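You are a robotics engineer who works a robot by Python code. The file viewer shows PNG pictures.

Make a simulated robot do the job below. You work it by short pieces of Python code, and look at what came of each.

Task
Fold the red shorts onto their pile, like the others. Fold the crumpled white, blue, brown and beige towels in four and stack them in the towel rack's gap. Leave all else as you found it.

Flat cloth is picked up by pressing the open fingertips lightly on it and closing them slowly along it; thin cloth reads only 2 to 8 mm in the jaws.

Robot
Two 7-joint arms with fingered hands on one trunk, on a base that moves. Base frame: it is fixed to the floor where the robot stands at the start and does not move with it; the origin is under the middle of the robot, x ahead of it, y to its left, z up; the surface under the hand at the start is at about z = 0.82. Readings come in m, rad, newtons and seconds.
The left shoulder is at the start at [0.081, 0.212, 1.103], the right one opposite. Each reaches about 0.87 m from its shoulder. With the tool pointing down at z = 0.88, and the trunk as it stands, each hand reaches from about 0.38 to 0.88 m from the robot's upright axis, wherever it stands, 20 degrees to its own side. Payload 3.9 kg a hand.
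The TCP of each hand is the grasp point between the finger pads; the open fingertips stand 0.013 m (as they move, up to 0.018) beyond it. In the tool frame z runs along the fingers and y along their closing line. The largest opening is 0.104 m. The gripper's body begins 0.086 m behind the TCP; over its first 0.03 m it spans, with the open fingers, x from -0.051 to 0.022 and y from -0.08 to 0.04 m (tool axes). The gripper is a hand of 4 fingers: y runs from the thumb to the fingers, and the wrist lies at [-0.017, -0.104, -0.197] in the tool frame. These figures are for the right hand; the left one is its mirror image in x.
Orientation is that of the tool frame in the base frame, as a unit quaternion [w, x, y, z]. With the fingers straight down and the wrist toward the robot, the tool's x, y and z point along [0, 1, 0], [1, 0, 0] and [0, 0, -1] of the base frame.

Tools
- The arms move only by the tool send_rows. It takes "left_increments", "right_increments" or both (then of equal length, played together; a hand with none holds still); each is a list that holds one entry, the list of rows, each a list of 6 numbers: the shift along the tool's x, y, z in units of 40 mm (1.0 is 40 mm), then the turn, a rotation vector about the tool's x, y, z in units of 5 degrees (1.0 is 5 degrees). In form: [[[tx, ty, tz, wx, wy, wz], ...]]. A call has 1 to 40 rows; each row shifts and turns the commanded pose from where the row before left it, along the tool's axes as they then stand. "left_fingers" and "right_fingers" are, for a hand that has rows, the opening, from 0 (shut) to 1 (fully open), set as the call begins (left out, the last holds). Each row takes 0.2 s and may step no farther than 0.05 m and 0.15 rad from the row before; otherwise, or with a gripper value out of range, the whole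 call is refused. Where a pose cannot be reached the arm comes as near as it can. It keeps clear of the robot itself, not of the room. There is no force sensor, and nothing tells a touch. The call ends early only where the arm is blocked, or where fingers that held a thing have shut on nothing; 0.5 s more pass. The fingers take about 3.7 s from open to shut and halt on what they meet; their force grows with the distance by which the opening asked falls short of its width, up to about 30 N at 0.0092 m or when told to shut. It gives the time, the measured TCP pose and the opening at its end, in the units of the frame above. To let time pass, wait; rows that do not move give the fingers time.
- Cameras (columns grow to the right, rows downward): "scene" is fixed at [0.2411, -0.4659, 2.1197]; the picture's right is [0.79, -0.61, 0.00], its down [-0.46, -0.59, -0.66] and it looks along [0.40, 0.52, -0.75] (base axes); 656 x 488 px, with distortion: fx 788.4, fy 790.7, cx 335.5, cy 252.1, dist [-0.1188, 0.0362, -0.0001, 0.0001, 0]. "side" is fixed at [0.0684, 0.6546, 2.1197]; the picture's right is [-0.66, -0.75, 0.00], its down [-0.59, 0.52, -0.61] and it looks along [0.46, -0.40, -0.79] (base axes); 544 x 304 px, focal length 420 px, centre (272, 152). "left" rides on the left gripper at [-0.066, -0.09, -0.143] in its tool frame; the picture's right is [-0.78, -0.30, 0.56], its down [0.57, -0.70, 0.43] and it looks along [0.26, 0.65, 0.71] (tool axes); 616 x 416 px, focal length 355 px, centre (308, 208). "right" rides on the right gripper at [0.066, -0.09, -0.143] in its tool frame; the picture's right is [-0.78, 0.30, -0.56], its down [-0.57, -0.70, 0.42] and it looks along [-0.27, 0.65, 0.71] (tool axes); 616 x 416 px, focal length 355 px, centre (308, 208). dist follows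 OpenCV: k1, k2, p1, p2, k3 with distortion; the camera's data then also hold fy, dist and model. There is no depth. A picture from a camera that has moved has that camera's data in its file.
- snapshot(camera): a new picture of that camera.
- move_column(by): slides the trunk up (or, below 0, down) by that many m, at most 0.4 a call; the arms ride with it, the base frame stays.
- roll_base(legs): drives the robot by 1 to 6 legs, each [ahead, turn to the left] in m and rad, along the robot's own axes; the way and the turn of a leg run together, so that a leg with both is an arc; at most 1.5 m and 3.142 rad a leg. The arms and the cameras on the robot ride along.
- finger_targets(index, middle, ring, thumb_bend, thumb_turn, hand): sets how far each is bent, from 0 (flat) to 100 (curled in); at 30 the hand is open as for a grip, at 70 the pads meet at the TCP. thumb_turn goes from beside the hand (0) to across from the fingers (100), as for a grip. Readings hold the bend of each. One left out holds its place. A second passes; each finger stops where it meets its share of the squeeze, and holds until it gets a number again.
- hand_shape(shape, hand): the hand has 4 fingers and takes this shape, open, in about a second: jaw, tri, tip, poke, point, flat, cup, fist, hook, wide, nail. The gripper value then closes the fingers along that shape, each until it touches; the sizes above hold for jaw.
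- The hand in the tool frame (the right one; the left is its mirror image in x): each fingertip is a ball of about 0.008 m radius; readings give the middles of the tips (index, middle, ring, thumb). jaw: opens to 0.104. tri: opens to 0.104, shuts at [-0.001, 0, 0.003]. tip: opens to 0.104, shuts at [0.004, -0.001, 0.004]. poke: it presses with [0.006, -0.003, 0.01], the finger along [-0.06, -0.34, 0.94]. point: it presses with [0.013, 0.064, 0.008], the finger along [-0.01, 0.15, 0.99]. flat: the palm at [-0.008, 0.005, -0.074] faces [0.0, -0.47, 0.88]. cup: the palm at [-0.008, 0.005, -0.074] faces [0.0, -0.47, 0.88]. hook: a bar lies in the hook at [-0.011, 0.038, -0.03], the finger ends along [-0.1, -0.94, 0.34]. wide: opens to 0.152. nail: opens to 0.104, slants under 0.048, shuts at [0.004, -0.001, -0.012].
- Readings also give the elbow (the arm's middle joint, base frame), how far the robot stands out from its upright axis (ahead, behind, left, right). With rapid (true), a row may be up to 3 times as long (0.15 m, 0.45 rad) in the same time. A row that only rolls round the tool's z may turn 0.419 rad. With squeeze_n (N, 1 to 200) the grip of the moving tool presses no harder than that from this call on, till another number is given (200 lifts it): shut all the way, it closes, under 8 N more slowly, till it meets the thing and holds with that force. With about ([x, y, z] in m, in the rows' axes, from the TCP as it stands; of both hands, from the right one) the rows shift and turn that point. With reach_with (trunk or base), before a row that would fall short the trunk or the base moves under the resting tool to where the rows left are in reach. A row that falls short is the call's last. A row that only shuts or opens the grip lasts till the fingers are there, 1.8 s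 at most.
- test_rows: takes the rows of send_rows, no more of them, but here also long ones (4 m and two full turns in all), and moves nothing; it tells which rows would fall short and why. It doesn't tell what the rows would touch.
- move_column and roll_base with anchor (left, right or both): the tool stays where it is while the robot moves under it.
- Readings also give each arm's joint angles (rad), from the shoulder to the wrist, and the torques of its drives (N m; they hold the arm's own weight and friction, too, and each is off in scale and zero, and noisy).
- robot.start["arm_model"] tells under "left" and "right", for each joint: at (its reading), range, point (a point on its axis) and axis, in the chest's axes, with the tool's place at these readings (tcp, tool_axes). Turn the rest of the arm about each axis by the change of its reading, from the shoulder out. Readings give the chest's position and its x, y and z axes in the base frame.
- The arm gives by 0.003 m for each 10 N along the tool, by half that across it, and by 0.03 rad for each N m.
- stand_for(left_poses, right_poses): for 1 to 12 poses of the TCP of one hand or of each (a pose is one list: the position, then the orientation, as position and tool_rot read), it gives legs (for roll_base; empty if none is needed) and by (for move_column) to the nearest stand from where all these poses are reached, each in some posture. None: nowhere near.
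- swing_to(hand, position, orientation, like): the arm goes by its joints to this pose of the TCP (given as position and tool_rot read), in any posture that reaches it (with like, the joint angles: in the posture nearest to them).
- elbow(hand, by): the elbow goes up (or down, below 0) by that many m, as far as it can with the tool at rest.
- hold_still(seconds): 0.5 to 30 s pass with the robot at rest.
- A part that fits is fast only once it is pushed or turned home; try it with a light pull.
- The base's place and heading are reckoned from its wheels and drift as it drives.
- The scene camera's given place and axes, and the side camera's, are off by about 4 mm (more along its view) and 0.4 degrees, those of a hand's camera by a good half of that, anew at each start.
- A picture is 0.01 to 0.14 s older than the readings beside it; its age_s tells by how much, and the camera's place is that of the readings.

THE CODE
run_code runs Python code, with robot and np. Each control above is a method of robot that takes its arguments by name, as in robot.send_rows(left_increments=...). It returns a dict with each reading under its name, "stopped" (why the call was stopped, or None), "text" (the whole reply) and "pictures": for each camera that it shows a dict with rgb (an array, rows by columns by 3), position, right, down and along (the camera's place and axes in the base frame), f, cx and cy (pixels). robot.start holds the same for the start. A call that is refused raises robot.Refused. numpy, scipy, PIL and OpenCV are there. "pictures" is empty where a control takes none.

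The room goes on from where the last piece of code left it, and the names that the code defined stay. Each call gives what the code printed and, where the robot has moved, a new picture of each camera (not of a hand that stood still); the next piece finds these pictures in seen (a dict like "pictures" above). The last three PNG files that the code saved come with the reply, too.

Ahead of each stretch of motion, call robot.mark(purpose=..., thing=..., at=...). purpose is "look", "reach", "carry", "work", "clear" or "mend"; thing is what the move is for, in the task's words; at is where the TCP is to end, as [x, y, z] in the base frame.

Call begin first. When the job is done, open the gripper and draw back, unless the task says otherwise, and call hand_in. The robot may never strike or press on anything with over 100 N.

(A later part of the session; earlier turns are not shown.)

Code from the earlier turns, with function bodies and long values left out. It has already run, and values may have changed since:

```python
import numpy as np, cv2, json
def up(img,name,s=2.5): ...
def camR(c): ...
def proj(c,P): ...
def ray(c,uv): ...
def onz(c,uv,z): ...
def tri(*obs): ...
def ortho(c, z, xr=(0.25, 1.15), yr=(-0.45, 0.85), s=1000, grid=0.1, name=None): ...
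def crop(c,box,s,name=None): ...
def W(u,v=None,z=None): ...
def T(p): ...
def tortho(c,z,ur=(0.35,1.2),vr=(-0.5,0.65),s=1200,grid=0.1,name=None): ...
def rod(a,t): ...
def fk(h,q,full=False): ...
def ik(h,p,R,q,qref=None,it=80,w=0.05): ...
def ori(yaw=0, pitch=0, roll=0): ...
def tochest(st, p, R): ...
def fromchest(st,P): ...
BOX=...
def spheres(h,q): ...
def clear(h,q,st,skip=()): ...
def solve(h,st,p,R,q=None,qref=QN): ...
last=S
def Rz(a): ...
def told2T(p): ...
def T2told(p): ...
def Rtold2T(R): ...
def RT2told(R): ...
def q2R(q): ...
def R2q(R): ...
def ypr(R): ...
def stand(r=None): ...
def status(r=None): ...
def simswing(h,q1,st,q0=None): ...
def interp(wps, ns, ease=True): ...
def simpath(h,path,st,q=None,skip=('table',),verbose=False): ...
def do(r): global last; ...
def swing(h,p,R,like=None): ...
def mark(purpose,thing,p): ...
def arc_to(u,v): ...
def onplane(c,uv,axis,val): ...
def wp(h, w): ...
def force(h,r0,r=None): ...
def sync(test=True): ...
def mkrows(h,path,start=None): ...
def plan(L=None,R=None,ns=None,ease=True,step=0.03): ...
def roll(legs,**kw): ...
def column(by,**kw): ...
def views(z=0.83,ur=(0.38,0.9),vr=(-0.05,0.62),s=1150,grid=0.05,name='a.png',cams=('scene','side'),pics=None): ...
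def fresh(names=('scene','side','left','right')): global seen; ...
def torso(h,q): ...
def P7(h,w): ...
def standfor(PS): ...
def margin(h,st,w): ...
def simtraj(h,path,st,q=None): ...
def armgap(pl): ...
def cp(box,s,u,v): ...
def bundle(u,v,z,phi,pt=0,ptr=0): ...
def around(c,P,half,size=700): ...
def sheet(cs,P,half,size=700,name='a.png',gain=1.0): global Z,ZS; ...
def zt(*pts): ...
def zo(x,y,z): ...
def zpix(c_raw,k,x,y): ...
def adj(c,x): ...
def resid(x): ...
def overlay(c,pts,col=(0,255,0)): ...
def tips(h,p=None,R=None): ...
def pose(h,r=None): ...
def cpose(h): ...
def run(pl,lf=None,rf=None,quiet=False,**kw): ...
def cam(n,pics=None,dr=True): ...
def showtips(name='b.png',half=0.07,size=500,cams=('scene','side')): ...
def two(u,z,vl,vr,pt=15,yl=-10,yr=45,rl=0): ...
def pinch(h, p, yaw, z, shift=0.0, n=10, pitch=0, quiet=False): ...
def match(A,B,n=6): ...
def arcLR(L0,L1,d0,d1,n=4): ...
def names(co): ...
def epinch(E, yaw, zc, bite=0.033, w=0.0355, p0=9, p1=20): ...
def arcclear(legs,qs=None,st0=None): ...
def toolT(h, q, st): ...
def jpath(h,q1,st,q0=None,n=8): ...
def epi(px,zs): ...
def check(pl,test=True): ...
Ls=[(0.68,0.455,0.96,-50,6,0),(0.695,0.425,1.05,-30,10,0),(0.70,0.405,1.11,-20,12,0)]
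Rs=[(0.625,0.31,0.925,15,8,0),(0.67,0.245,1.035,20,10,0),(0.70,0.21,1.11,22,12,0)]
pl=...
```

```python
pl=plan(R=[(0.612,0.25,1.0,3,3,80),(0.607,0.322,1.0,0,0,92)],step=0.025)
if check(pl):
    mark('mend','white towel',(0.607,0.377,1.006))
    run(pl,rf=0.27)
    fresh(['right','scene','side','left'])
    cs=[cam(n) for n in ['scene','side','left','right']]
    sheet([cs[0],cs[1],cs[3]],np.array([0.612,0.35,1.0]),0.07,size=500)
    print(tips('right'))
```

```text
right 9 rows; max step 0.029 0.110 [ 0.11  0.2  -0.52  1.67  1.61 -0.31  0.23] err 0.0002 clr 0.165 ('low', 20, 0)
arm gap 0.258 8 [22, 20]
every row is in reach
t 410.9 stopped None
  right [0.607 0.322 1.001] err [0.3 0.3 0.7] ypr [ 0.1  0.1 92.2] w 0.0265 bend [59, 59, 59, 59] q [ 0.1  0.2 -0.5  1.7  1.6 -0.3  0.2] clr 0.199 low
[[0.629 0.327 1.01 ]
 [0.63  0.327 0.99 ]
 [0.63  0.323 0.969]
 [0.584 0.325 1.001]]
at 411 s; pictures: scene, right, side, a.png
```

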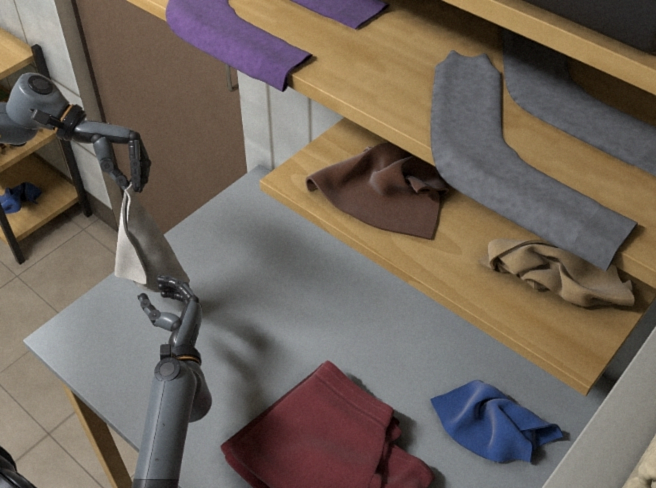

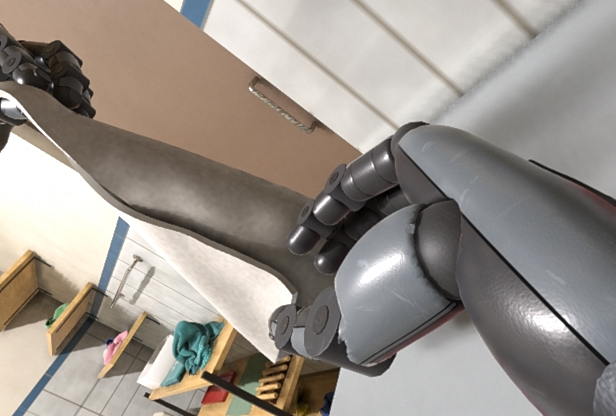

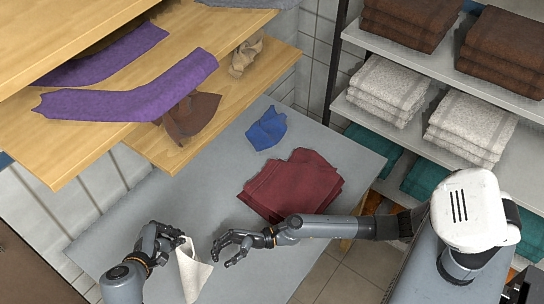

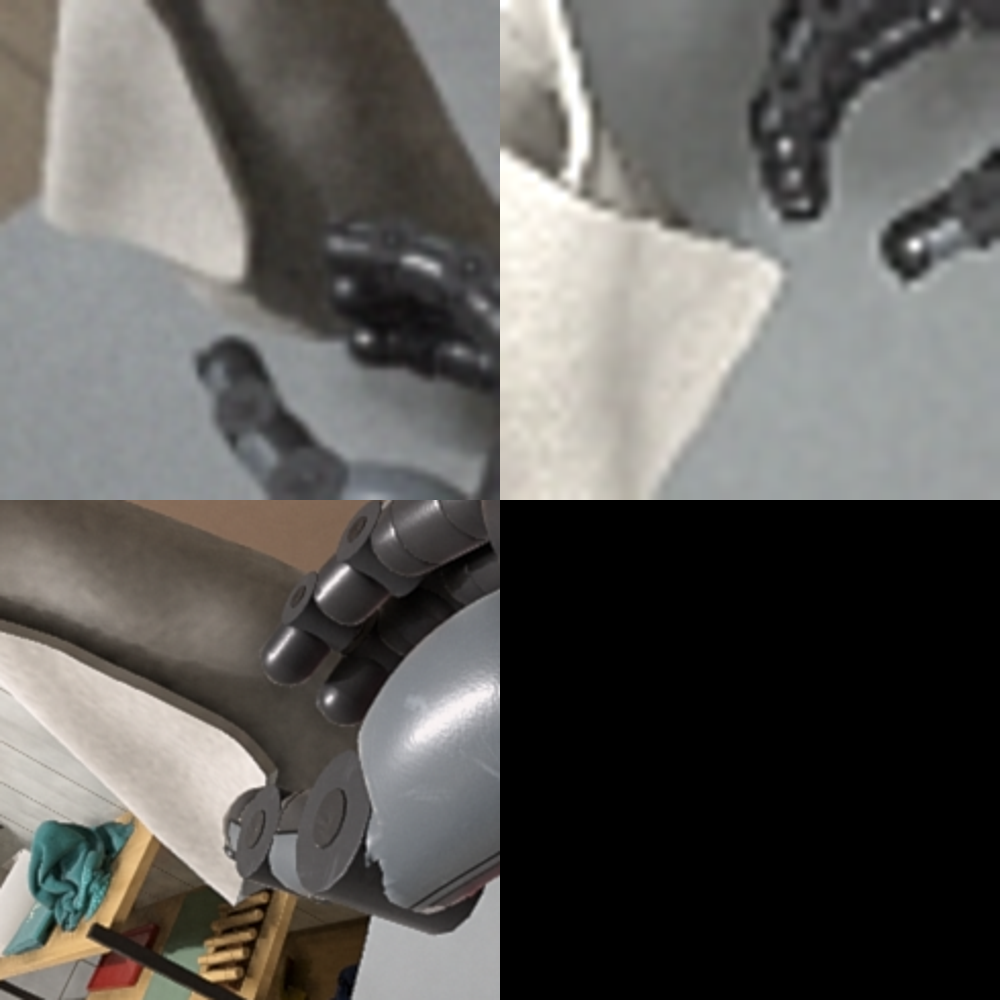

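```python
Dp=zt((243,283),(783,270),(272,778)); print(Dp)
g=Dp[0]+np.array([0.001,0.031,0.011])
run(plan(R=[(g[0],g[1],g[2],0,0,92)],ns=[5]))
fresh(['right']); im1=crop(cam('right'),(170,160,400,400),2.5); im1.save('b.png')
run(plan(R=[(g[0]+0.002,g[1]+0.002,g[2],0,0,92)],ns=[6],ease=False),rf=0)
fresh(['right','scene','side'])
sheet([cam('scene'),cam('side'),cam('right')],g,0.06,size=500)
```

```text
(array([0.607, 0.347, 0.994]), array([0.002, 0.002, 0.002]))
t 413.2 stopped None
  right [0.609 0.378 1.005] err [ 1.2 -0.4  0.1] ypr [ 0.   0.1 92.1] w 0.0265 bend [59, 59, 59, 59] q [ 0.3  0.2 -0.7  1.6  1.5 -0.1  0.4] clr 0.201 low
t 416.3 stopped None
  right [0.611 0.379 1.006] err [ 0.8 -0.7  0.3] ypr [ 0.   0.1 92.1] w 0.0 bend [70, 70, 72, 70] q [ 0.3  0.2 -0.7  1.6  1.5 -0.1  0.4] clr 0.2 low
at 417 s; pictures: scene, right, side, b.png, a.png
```

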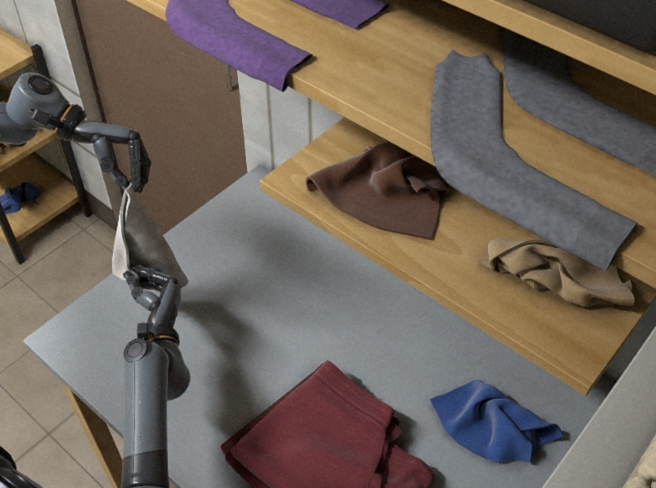

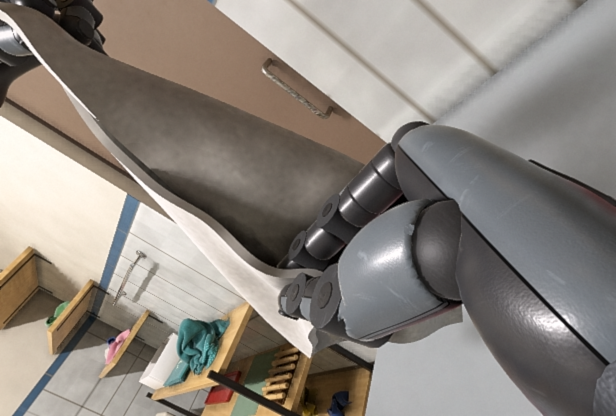

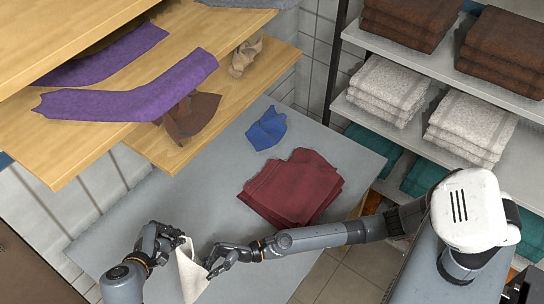

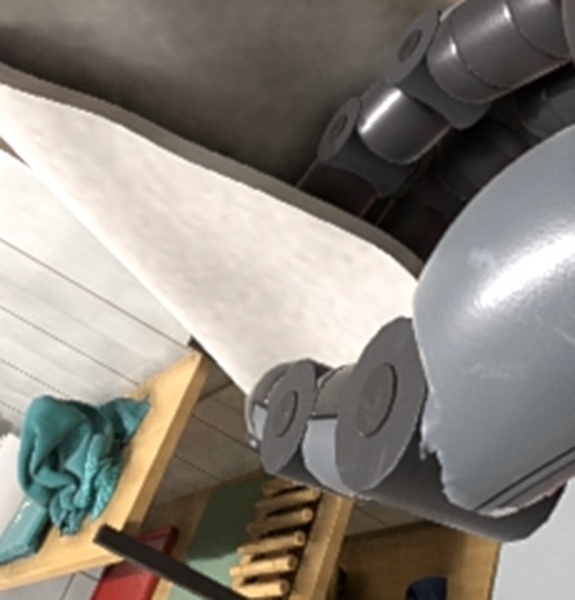

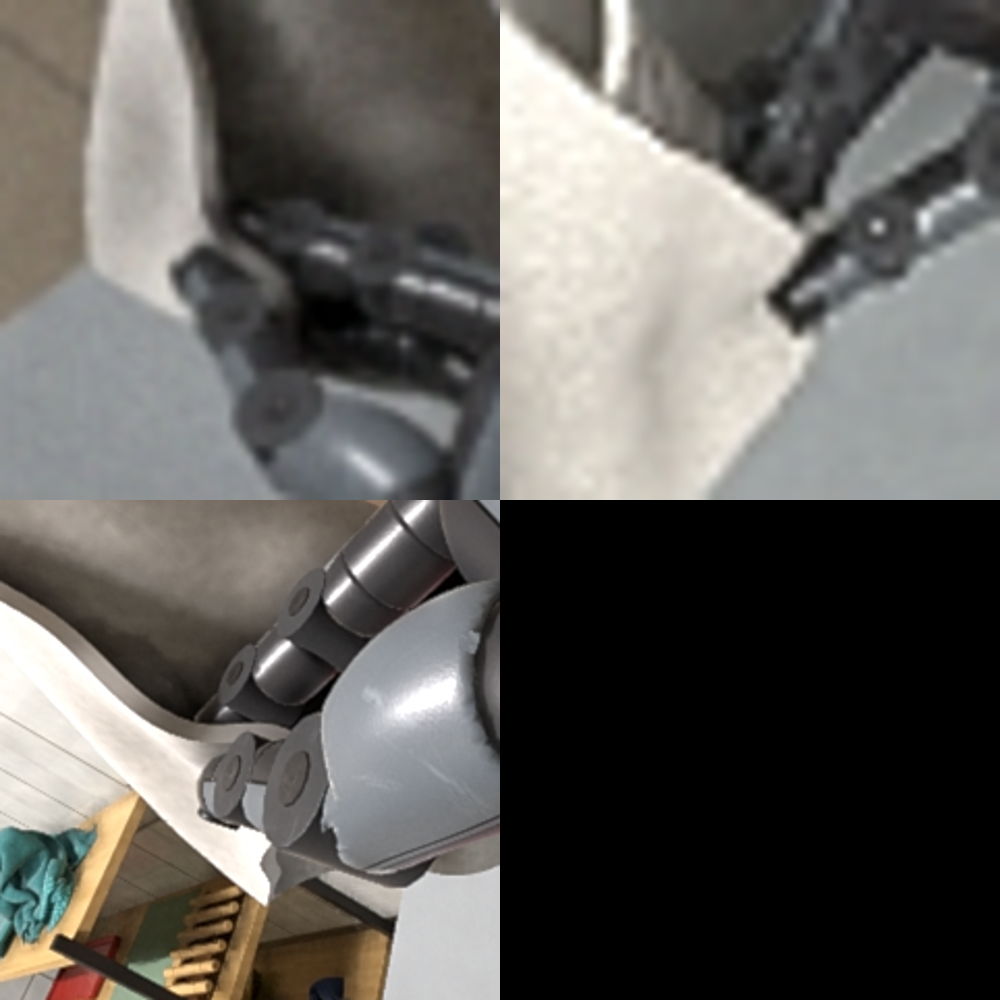

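```python
status()
fresh(['scene','side','left','right'])
```

```text
t 416.3 stopped None stand [0.064 0.195 3.339 1.316] out [0.68, 0.24, 0.51, 0.32]
  left [0.655 0.385 1.189] ypr [-24.7   5.  -41.7] w 0.0 bend [71.0, 69.0, 74.0, 70.0, 100.0] q [ 1.78  1.34 -2.17  1.56  0.14  0.72  2.3 ] clr (np.float64(0.116), 'sock', 15)
  right [0.611 0.379 1.006] ypr [ 0.   0.1 92.1] w 0.0 bend [70.0, 70.0, 72.0, 70.0, 100.0] q [ 0.26  0.19 -0.7   1.58  1.52 -0.11  0.39] clr (np.float64(0.2), 'low', 20)
at 417 s; pictures: none, as the robot has not moved
```

```python
from PIL import Image
ims=[cam(n)['rgb'] for n in ('scene','side','left','right')]
Wd=656+616;Hd=488+416
o=Image.new('RGB',(Wd,Hd))
o.paste(Image.fromarray(ims[0]),(0,0));o.paste(Image.fromarray(ims[1]),(656,0));o.paste(Image.fromarray(ims[2]),(0,488));o.paste(Image.fromarray(ims[3]),(656,488))
o.save('a.png')
```

```text
at 417 s; pictures: a.png
```

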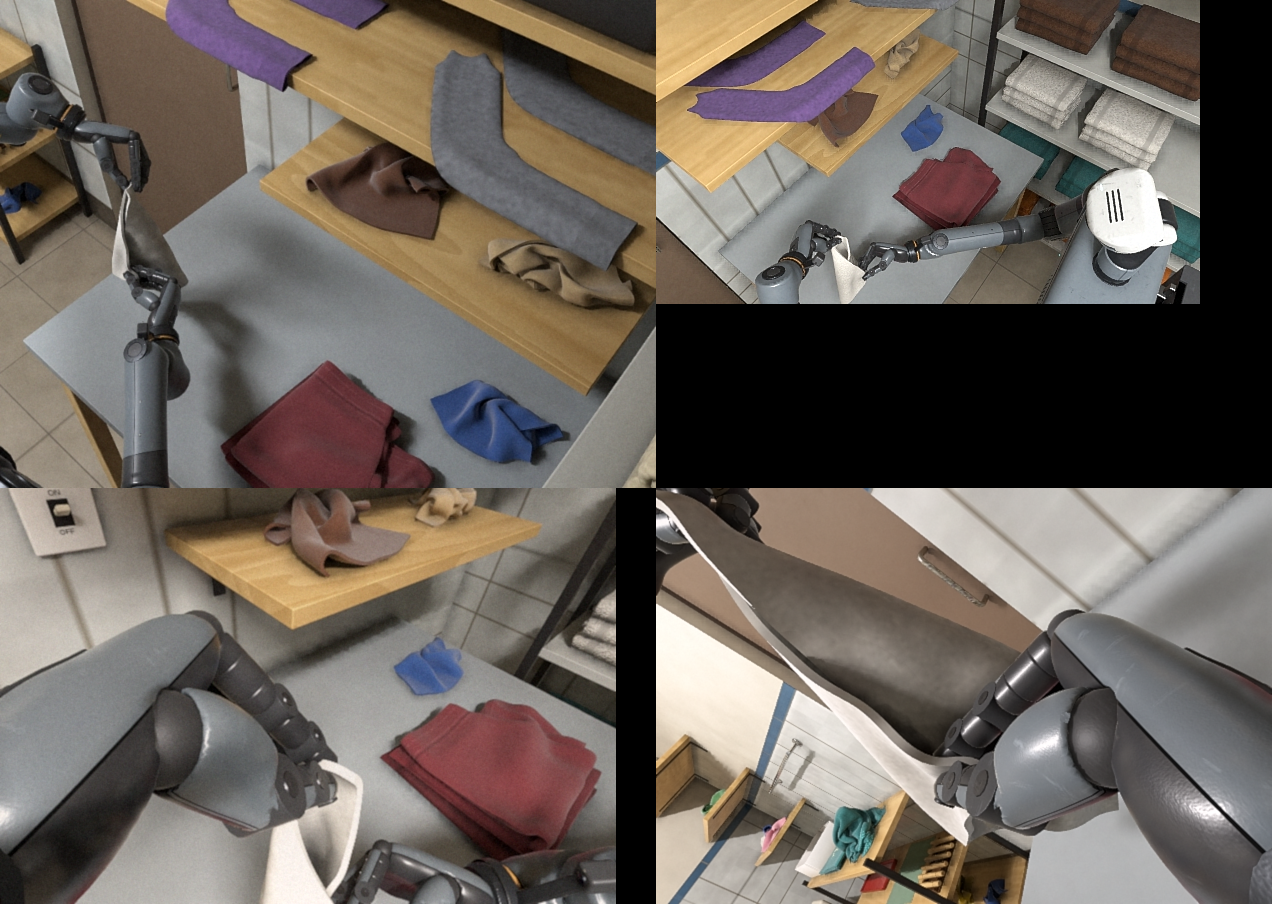

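```python
sheet([cam('scene'),cam('side'),cam('left'),cam('right')],np.array([0.64,0.39,1.06]),0.2,600,'a.png',1.2)
print(tips('left').round(3),tips('right').round(3))
print(BOX)
```

```text
[[0.652 0.378 1.191]
 [0.663 0.386 1.178]
 [0.662 0.407 1.171]
 [0.645 0.386 1.186]] [[0.614 0.383 1.012]
 [0.615 0.385 0.994]
 [0.611 0.381 0.977]
 [0.601 0.382 1.006]]
{'table': ((0.42, -0.415, 0.74), (1.115, 0.565, 0.82)), 'low': ((0.822, -0.412, 1.133), (1.12, 0.256, 1.158)), 'sock': ((0.72, -0.42, 1.46), (1.12, 0.6, 1.51)), 'top': ((0.74, -0.42, 1.78), (1.12, 0.6, 1.85)), 'wall': ((1.115, -1, 0), (1.3, 0.7, 2.2)), 'rack1': ((-0.33, -0.9, 0.845), (0.75, -0.475, 0.872)), 'rack2': ((-0.33, -0.9, 1.205), (0.75, -0.475, 1.24)), 'rack3': ((-0.33, -0.9, 1.56), (0.75, -0.475, 1.61)), 'post': ((0.73, -0.52, 0), (0.79, -0.465, 2)), 'post2': ((-0.37, -0.52, 0), (-0.3, -0.465, 2)), 'stackW': ((0.085, -0.85, 0.87), (0.72, -0.54, 0.98)), 'stackB': ((-0.3, -0.85, 1.24), (0.72, -0.53, 1.42))}
at 417 s; pictures: a.png
```

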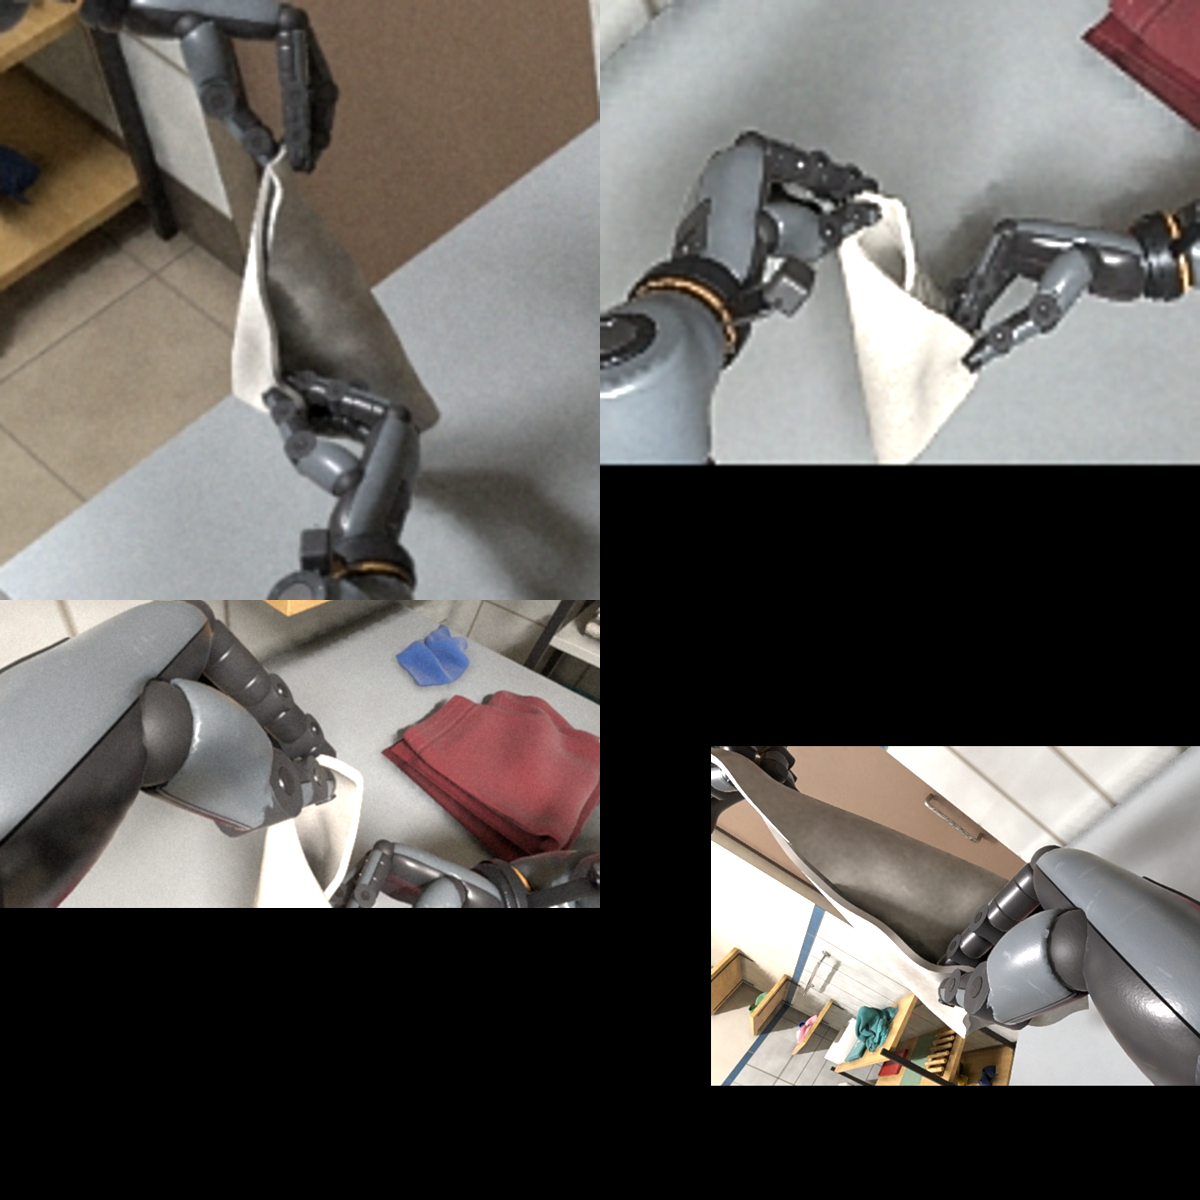

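```python
pl=plan(L=[(0.662,0.39,1.188,-25,5,-42),(0.655,0.46,1.20,-27,5,-45),(0.60,0.52,1.06,-30,5,-58)],
        R=[(0.611,0.36,1.025,2,0,84),(0.614,0.31,1.11,15,2,48),(0.62,0.27,1.19,35,3,0)],ns=[3,7,9])
ok=check(pl)
if ok:
    mark('work','white towel',(0.62,0.27,1.19))
    run(pl,lf=0.45)
```

```text
left 19 rows; max step 0.025 0.034 [ 1.31  1.24 -2.18  1.14  0.41  1.3   1.94] err 0.0001 clr 0.112 ('sock', 15, 7)
right 19 rows; max step 0.016 0.122 [ 0.93  0.44 -0.68  1.97  0.67 -1.61  0.65] err 0.0001 clr 0.132 ('low', 19, 11)
arm gap 0.191 6 [20, 20]
every row is in reach
t 421.3 stopped None
  left [0.599 0.52  1.06 ] err [-0.7  0.1 -0.5] ypr [-29.6   4.9 -57.9] w 0.0476 bend [52, 52, 52, 52] q [ 1.2  1.2 -2.1  1.1  0.4  1.3  2. ] clr 0.295 sock
  right [0.62  0.269 1.19 ] err [ 0.2 -0.9 -0.1] ypr [35.1  2.8  0.1] w 0.0 bend [69, 71, 72, 72] q [ 1.   0.5 -0.8  2.   0.8 -1.5  0.7] clr 0.137 sock
at 421 s; pictures: scene, right, left, side
```

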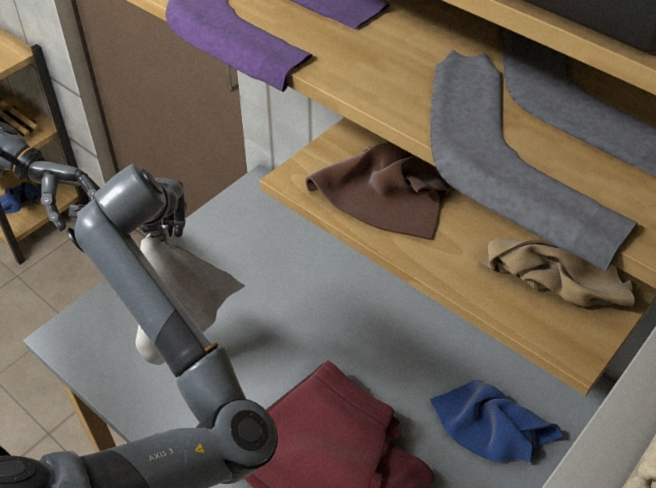

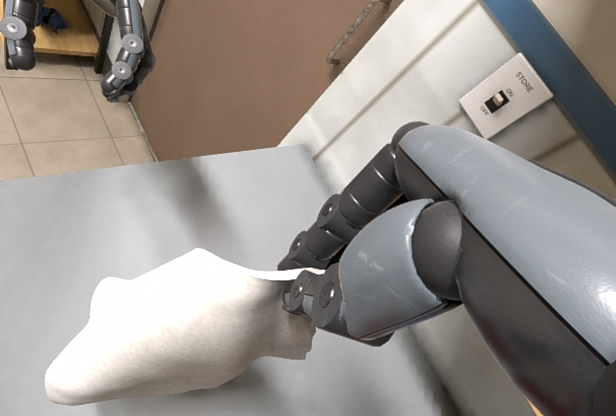

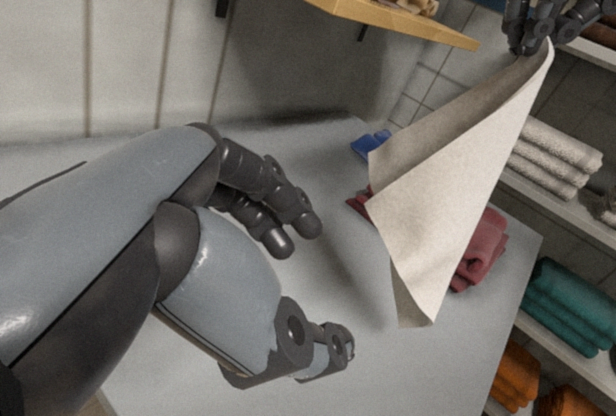

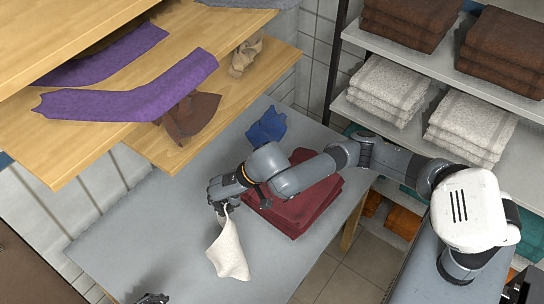

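```python
sheet([cam('scene'),cam('side'),cam('left'),cam('right')],np.array([0.63,0.29,1.03]),0.19,700,'a.png',1.0)
```

```text
at 421 s; pictures: a.png
```

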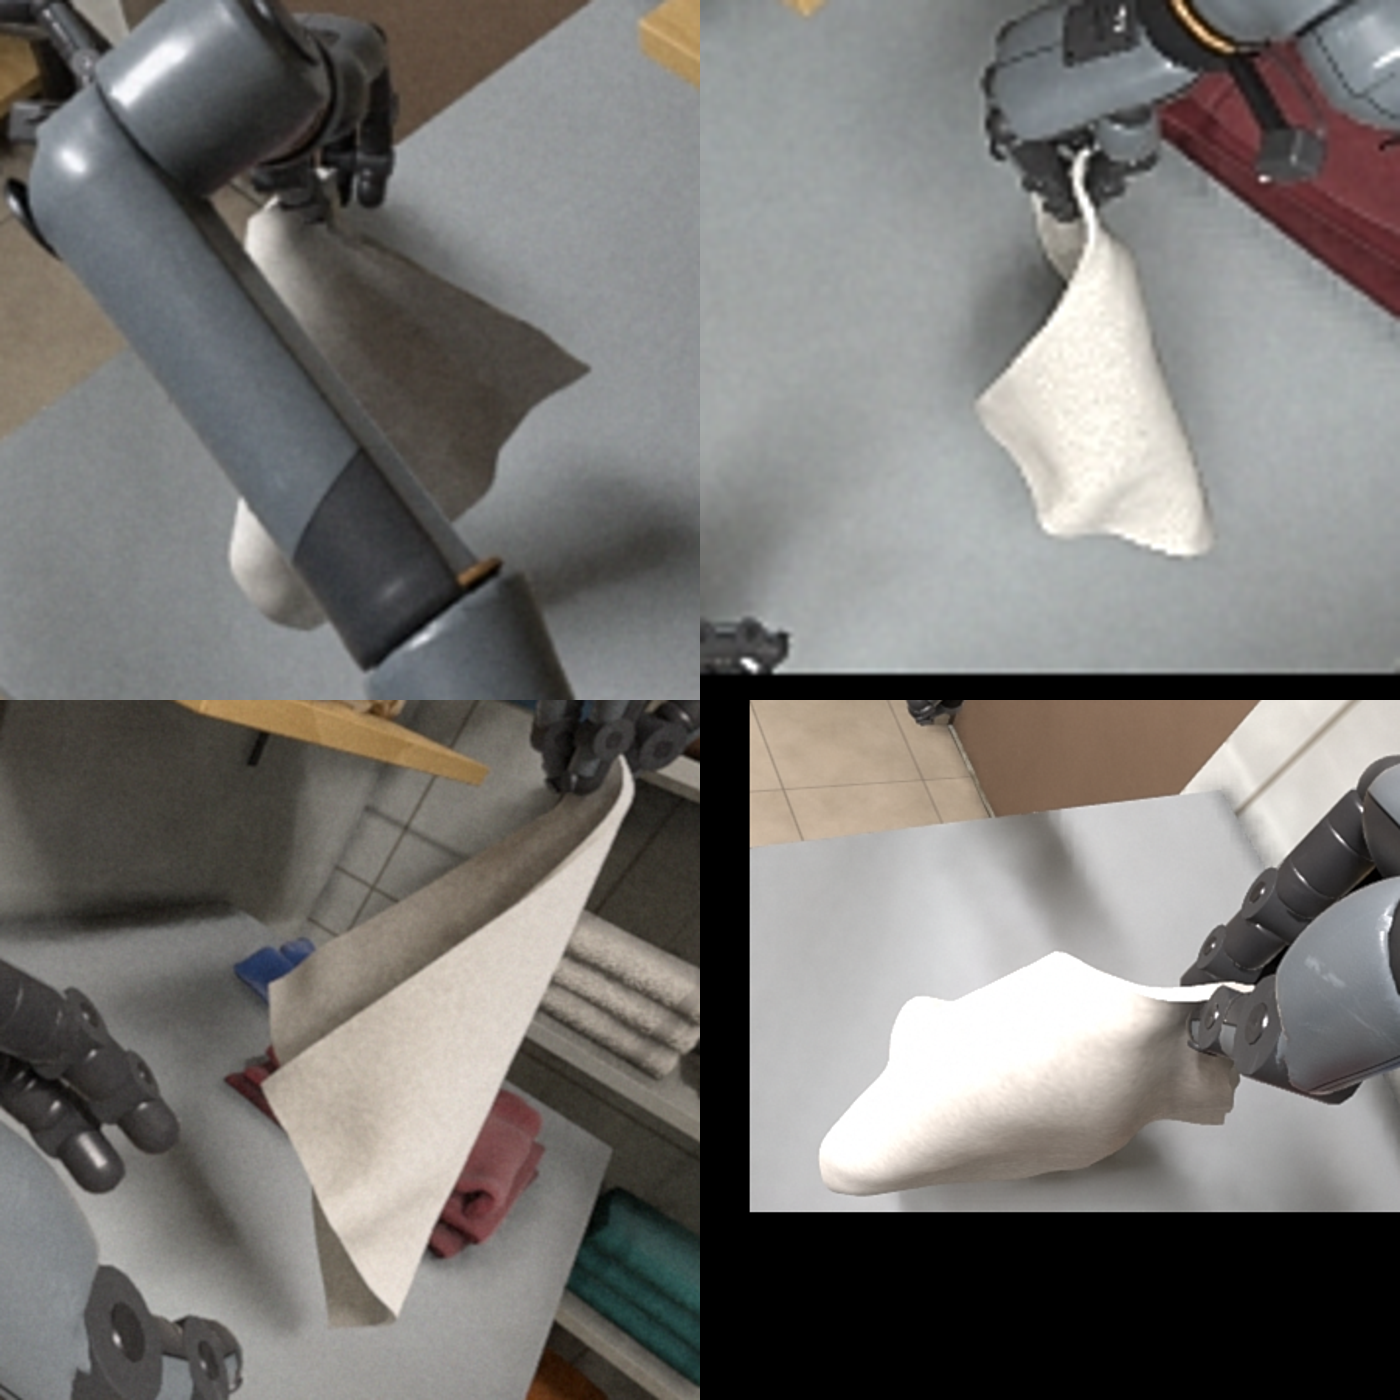

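```python
print('B',zt((976,405),(263,1083),(1057,952)))
print('B',zt((976,405),(263,1083)))
print('other',zt((590,368),(271,985)))
print('bump',zt((1048,533),(335,1240),(912,997)))
print('bottom',zt((1200,553),(398,1316),(825,1170)))
print('edge BD'); match([(263,1083),(340,1030),(450,950),(540,885)],[(976,405),(1020,360),(1060,310),(1090,250),(1092,225)],3)
print('edge B down'); match([(263,1083),(285,1130),(312,1185)],[(976,405),(990,432),(1020,465),(1045,530)],3)
```

```text
B (array([0.654, 0.339, 1.017]), array([0.007, 0.007, 0.011]))
B (array([0.653, 0.331, 1.006]), array([0.001, 0.001]))
other (array([0.722, 0.203, 1.001]), array([0., 0.]))
bump (array([0.584, 0.357, 0.978]), array([0.002, 0.01 , 0.009]))
bottom (array([0.53 , 0.296, 0.915]), array([0.003, 0.003, 0.005]))
edge BD
[ 263. 1083.] [987. 394.] (array([0.656, 0.321, 1.   ]), array([0., 0.]))
[ 302. 1056.] [1000.  381.] (array([0.645, 0.318, 1.025]), array([0., 0.]))
[ 340. 1030.] [1013.  368.] (array([0.635, 0.314, 1.047]), array([0., 0.]))
[ 340. 1030.] [1013.  368.] (array([0.635, 0.314, 1.047]), array([0., 0.]))
[395. 990.] [1027.  352.] (array([0.623, 0.312, 1.079]), array([0., 0.]))
[450. 950.] [1058.  312.] (array([0.615, 0.293, 1.102]), array([0., 0.]))
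[450. 950.] [1058.  312.] (array([0.615, 0.293, 1.102]), array([0., 0.]))
[495. 918.] [1055.  316.] (array([0.605, 0.304, 1.126]), array([0., 0.]))
[540. 885.] [1057.  314.] (array([0.596, 0.309, 1.146]), array([0.001, 0.001]))
edge B down
[ 263. 1083.] [977. 407.] (array([0.652, 0.332, 1.006]), array([0., 0.]))
[ 274. 1106.] [989. 431.] (array([0.639, 0.337, 1.001]), array([0., 0.]))
[ 285. 1130.] [1006.  450.] (array([0.628, 0.338, 0.995]), array([0., 0.]))
[ 285. 1130.] [1006.  450.] (array([0.628, 0.338, 0.995]), array([0., 0.]))
[ 298. 1158.] [1023.  473.] (array([0.614, 0.341, 0.988]), array([0., 0.]))
[ 312. 1185.] [1034.  500.] (array([0.6  , 0.348, 0.985]), array([0., 0.]))
at 421 s; pictures: none, as the robot has not moved
```

```python
pl=plan(L=[(0.63,0.44,1.07,-38,3,-62)],R=[(0.62,0.25,1.19,82,3,0)],ns=[10])
ok=check(pl)
st=stand()
for y in (-35,-45,-55):
    q,e=solve('left',st,np.array([0.58,0.30,1.02]),ori(y,0,-62),q=np.array(last['left_joint angles']));print(y,q.round(2),e)
if ok:
    mark('reach','white towel',(0.63,0.44,1.07))
    run(pl)
    sheet([cam('scene'),cam('side'),cam('left'),cam('right')],np.array([0.61,0.30,1.03]),0.15,700,'a.png',1.0)
```

```text
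left 10 rows; max step 0.011 0.021 [ 1.3   1.03 -2.08  0.99  0.34  1.36  2.1 ] err 0.0002 clr 0.226 ('low', 20, 9)
right 10 rows; max step 0.003 0.106 [ 1.01  0.6  -0.59  1.8   1.4  -1.43 -0.23] err 0.0 clr 0.07 ('sock', 15, 9)
arm gap 0.203 9 [20, 19]
every row is in reach
-35 [ 0.95  1.05 -1.52  1.4  -0.12  0.85  2.33] 0.00017677551336041383
-45 [ 0.99  0.93 -1.52  1.19 -0.21  1.08  2.35] 0.000178047435589288
-55 [ 1.04  0.8  -1.53  0.97 -0.27  1.31  2.32] 5.3023496761111225e-06
t 427.8 stopped None
  left [0.63  0.441 1.069] err [-0.3  0.5 -1.3] ypr [-37.9   3.2 -61.6] w 0.0476 bend [52, 52, 52, 52] q [ 1.3  1.  -2.1  0.9  0.4  1.4  2.1] clr 0.229 low
  right [0.621 0.249 1.19 ] err [ 0.6 -0.7  0. ] ypr [82.   3.   0.1] w 0.0 bend [70, 71, 72, 72] q [ 1.   0.6 -0.6  1.8  1.4 -1.4 -0.2] clr 0.069 sock
at 428 s; pictures: scene, right, left, side, a.png
```

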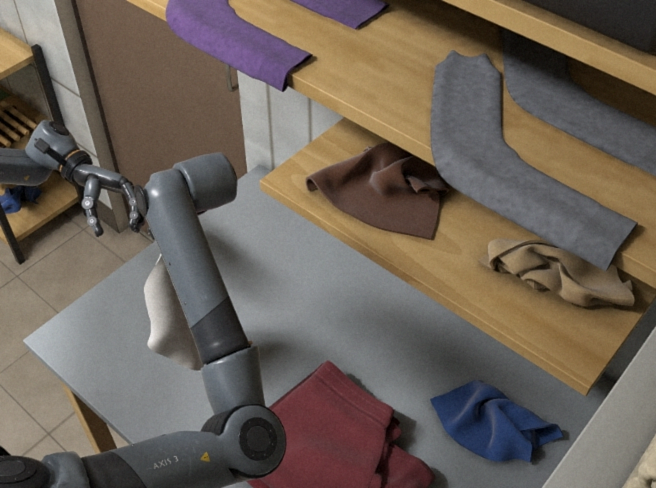

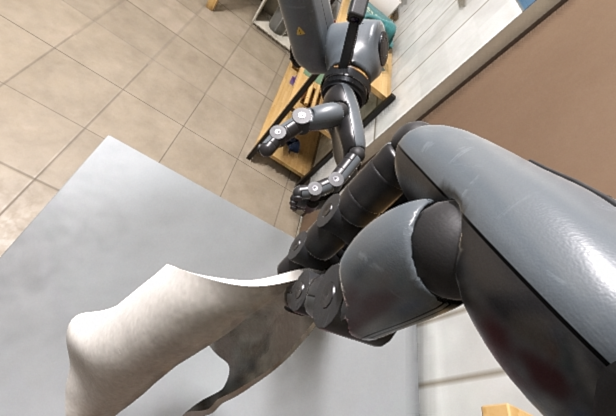

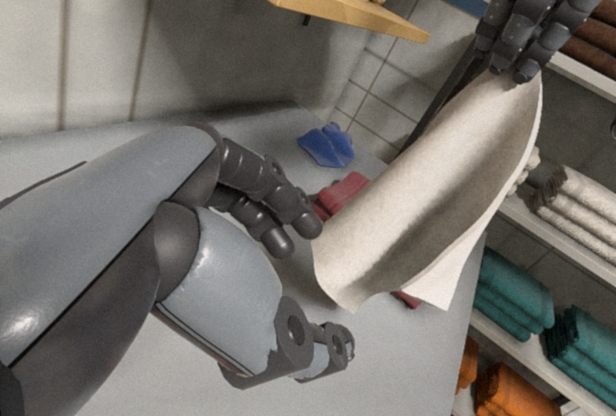

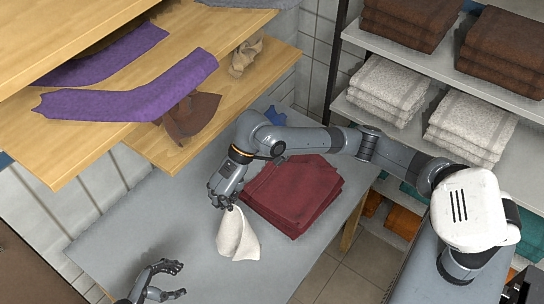

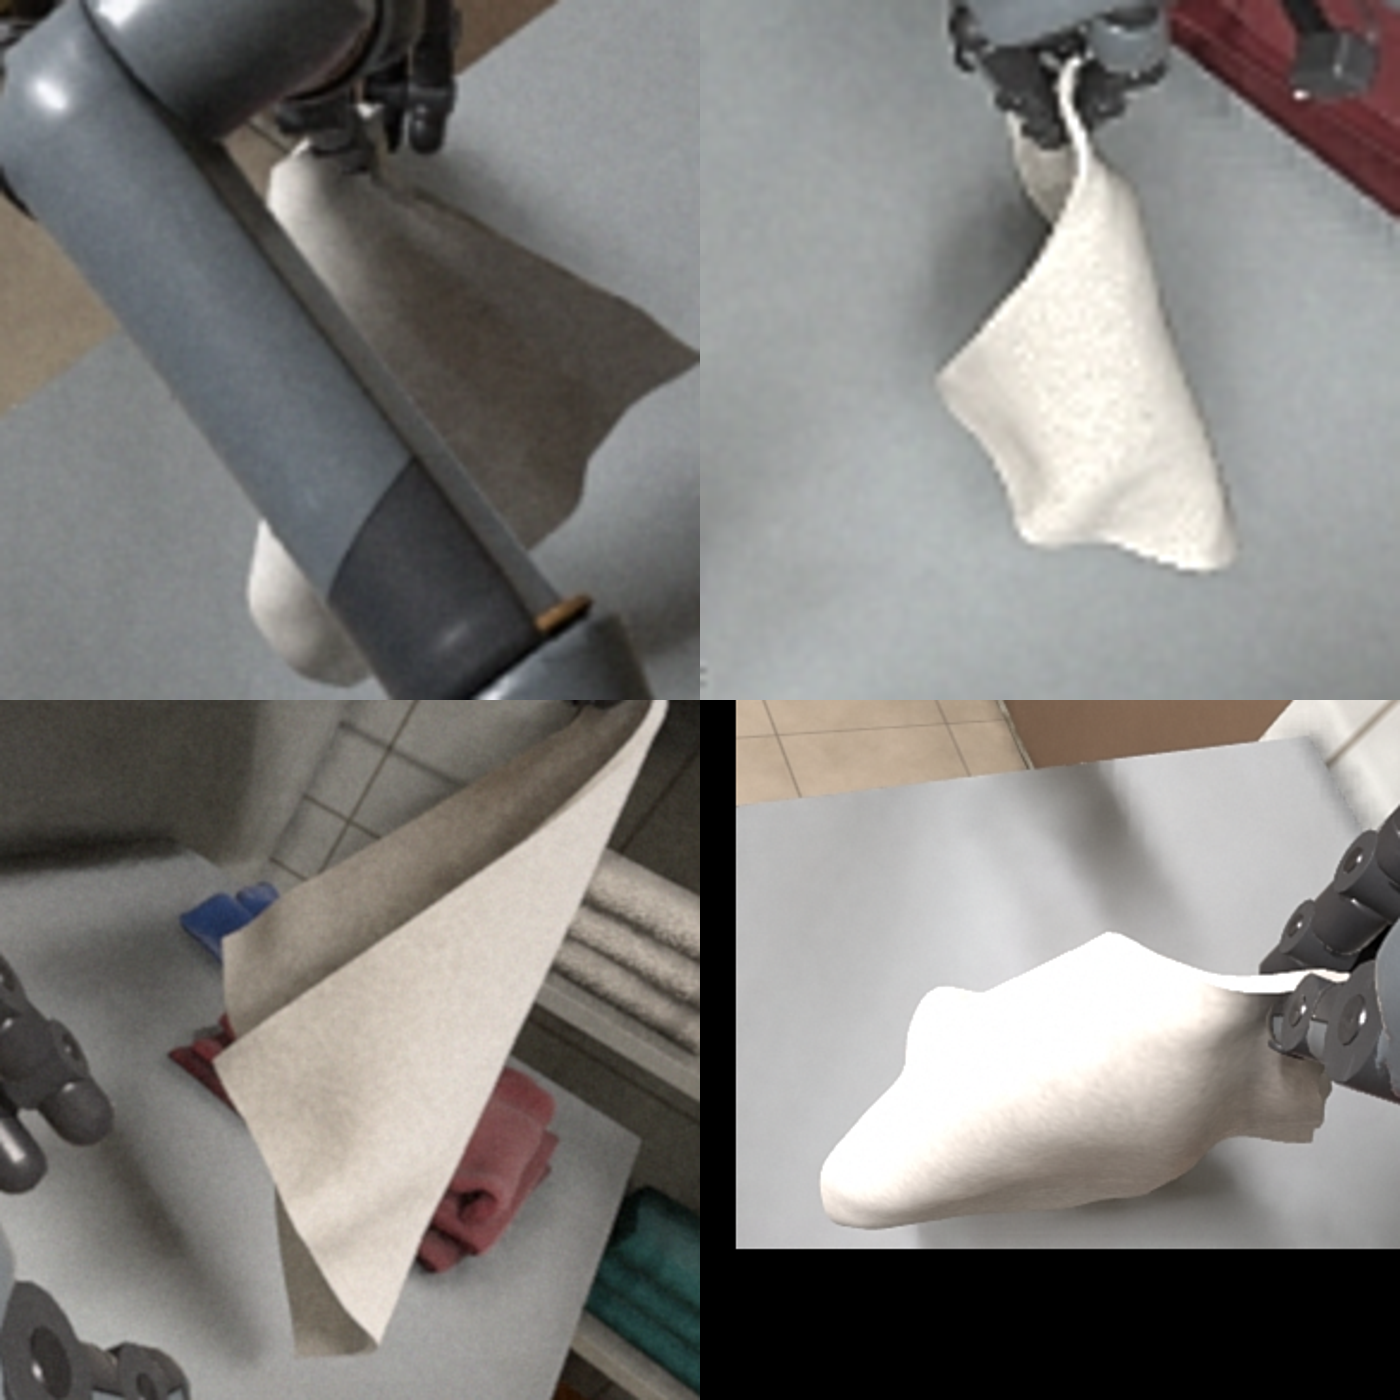

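```python
fresh()
sheet([cam('scene'),cam('side'),cam('left'),cam('right')],np.array([0.60,0.28,1.03]),0.16,700,'a.png',1.0)
```

```text
at 430 s; pictures: a.png
```

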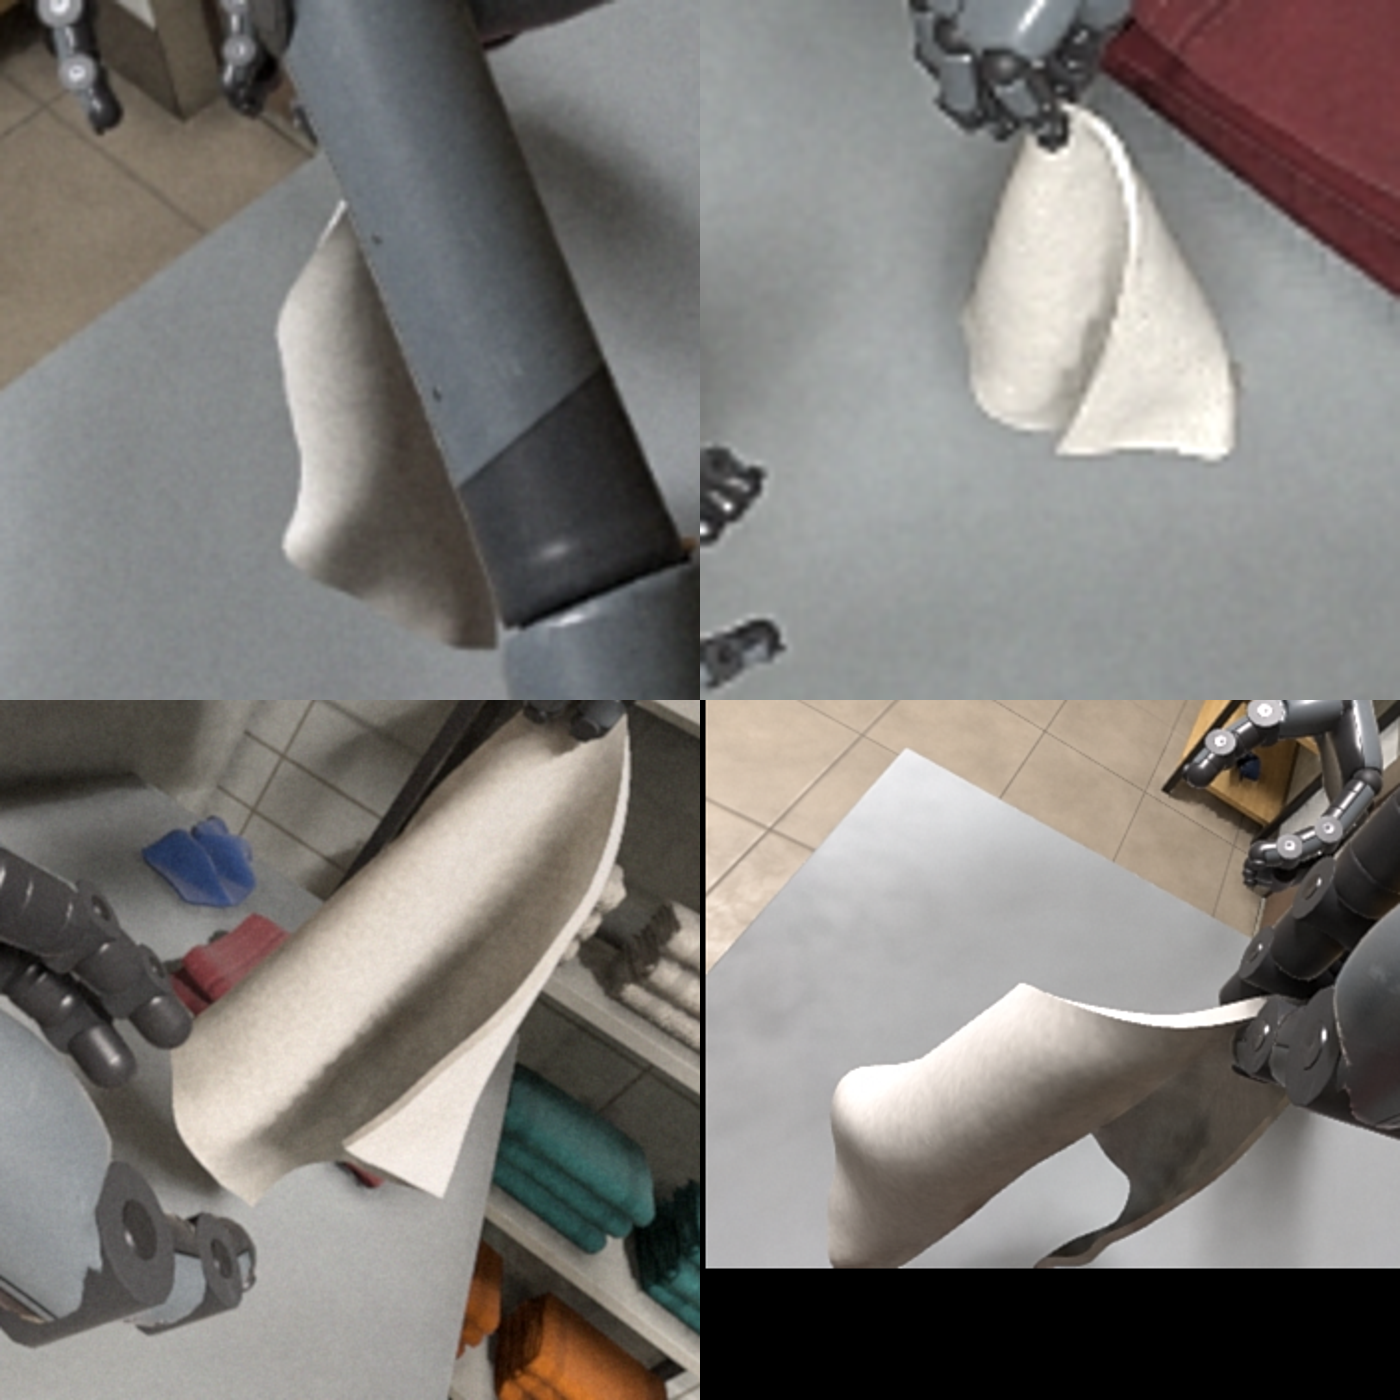

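```python
print('B',zt((1057,453),(343,1146),(1022,984),(279,325)))
print('B',zt((1057,453),(343,1146)))
print('B',zt((343,1146),(1022,984)))
print('B',zt((1057,453),(279,325)))
print('bump',zt((1226,456),(443,1197),(845,1075),(285,548)))
print('bump',zt((1226,456),(443,1197)))
print('edge BD'); match([(343,1146),(420,1085),(500,1010),(570,915)],[(1057,453),(1085,405),(1115,330),(1132,250),(1128,190)],3)
```

```text
B (array([0.581, 0.316, 1.018]), array([0.009, 0.007, 0.006, 0.014]))
B (array([0.579, 0.306, 1.003]), array([0., 0.]))
B (array([0.58 , 0.315, 1.009]), array([0.001, 0.001]))
B (array([0.577, 0.315, 1.037]), array([0.008, 0.008]))
bump (array([0.525, 0.256, 0.98 ]), array([0.003, 0.003, 0.005, 0.001]))
bump (array([0.522, 0.255, 0.98 ]), array([0.001, 0.001]))
edge BD
[ 343. 1146.] [1058.  451.] (array([0.579, 0.305, 1.003]), array([0., 0.]))
[ 382. 1116.] [1072.  427.] (array([0.575, 0.298, 1.023]), array([0., 0.]))
[ 420. 1085.] [1085.  405.] (array([0.57 , 0.293, 1.043]), array([0., 0.]))
[ 420. 1085.] [1085.  405.] (array([0.57 , 0.293, 1.043]), array([0., 0.]))
[ 460. 1048.] [1096.  377.] (array([0.567, 0.286, 1.064]), array([0., 0.]))
[ 500. 1010.] [1108.  349.] (array([0.565, 0.28 , 1.085]), array([0., 0.]))
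[ 500. 1010.] [1108.  349.] (array([0.565, 0.28 , 1.085]), array([0., 0.]))
[535. 962.] [1120.  307.] (array([0.565, 0.269, 1.105]), array([0., 0.]))
[570. 915.] [1128.  270.] (array([0.566, 0.261, 1.126]), array([0., 0.]))
at 430 s; pictures: none, as the robot has not moved
```

```python
match([(175,1100),(200,1160),(250,1203)],[(968,330),(972,390),(1000,422),(1050,430)],3)
G=np.array([0.560,0.2895,1.022]);Rg=ori(-42,0,-64)
# finger envelope points
pts=[G+Rg@np.array(a) for a in [(0,-0.031,0.002),(-0.01,0.031,0.004),(0.011,0.031,0.004),(0.033,0.031,0),(0,0.055,-0.05),(0.035,0.055,-0.05),(0,0.06,-0.09),(0.035,0.06,-0.09)]]
print(np.round(pts,3))
Image.fromarray(np.vstack([np.hstack([overlay(Z[i],np.array(pts))['rgb'] for i in (0,1)]),np.hstack([overlay(Z[i],np.array(pts))['rgb'] for i in (2,3)])])).save('a.png')
```

```text
[ 175. 1100.] [971. 378.] (array([0.657, 0.285, 0.947]), array([0., 0.]))
[ 188. 1130.] [988. 409.] (array([0.642, 0.291, 0.941]), array([0., 0.]))
[ 200. 1160.] [1025.  426.] (array([0.628, 0.282, 0.921]), array([0., 0.]))
[ 200. 1160.] [1025.  426.] (array([0.628, 0.282, 0.921]), array([0., 0.]))
[ 225. 1182.] [1050.  430.] (array([0.614, 0.277, 0.919]), array([0.004, 0.004]))
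[ 250. 1203.] [1050.  430.] (array([0.603, 0.285, 0.931]), array([0.011, 0.011]))
[[0.536 0.309 1.021]
 [0.578 0.263 1.029]
 [0.584 0.27  1.01 ]
 [0.593 0.28  0.992]
 [0.631 0.286 1.044]
 [0.641 0.297 1.012]
 [0.659 0.309 1.061]
 [0.669 0.321 1.03 ]]
at 430 s; pictures: a.png
```

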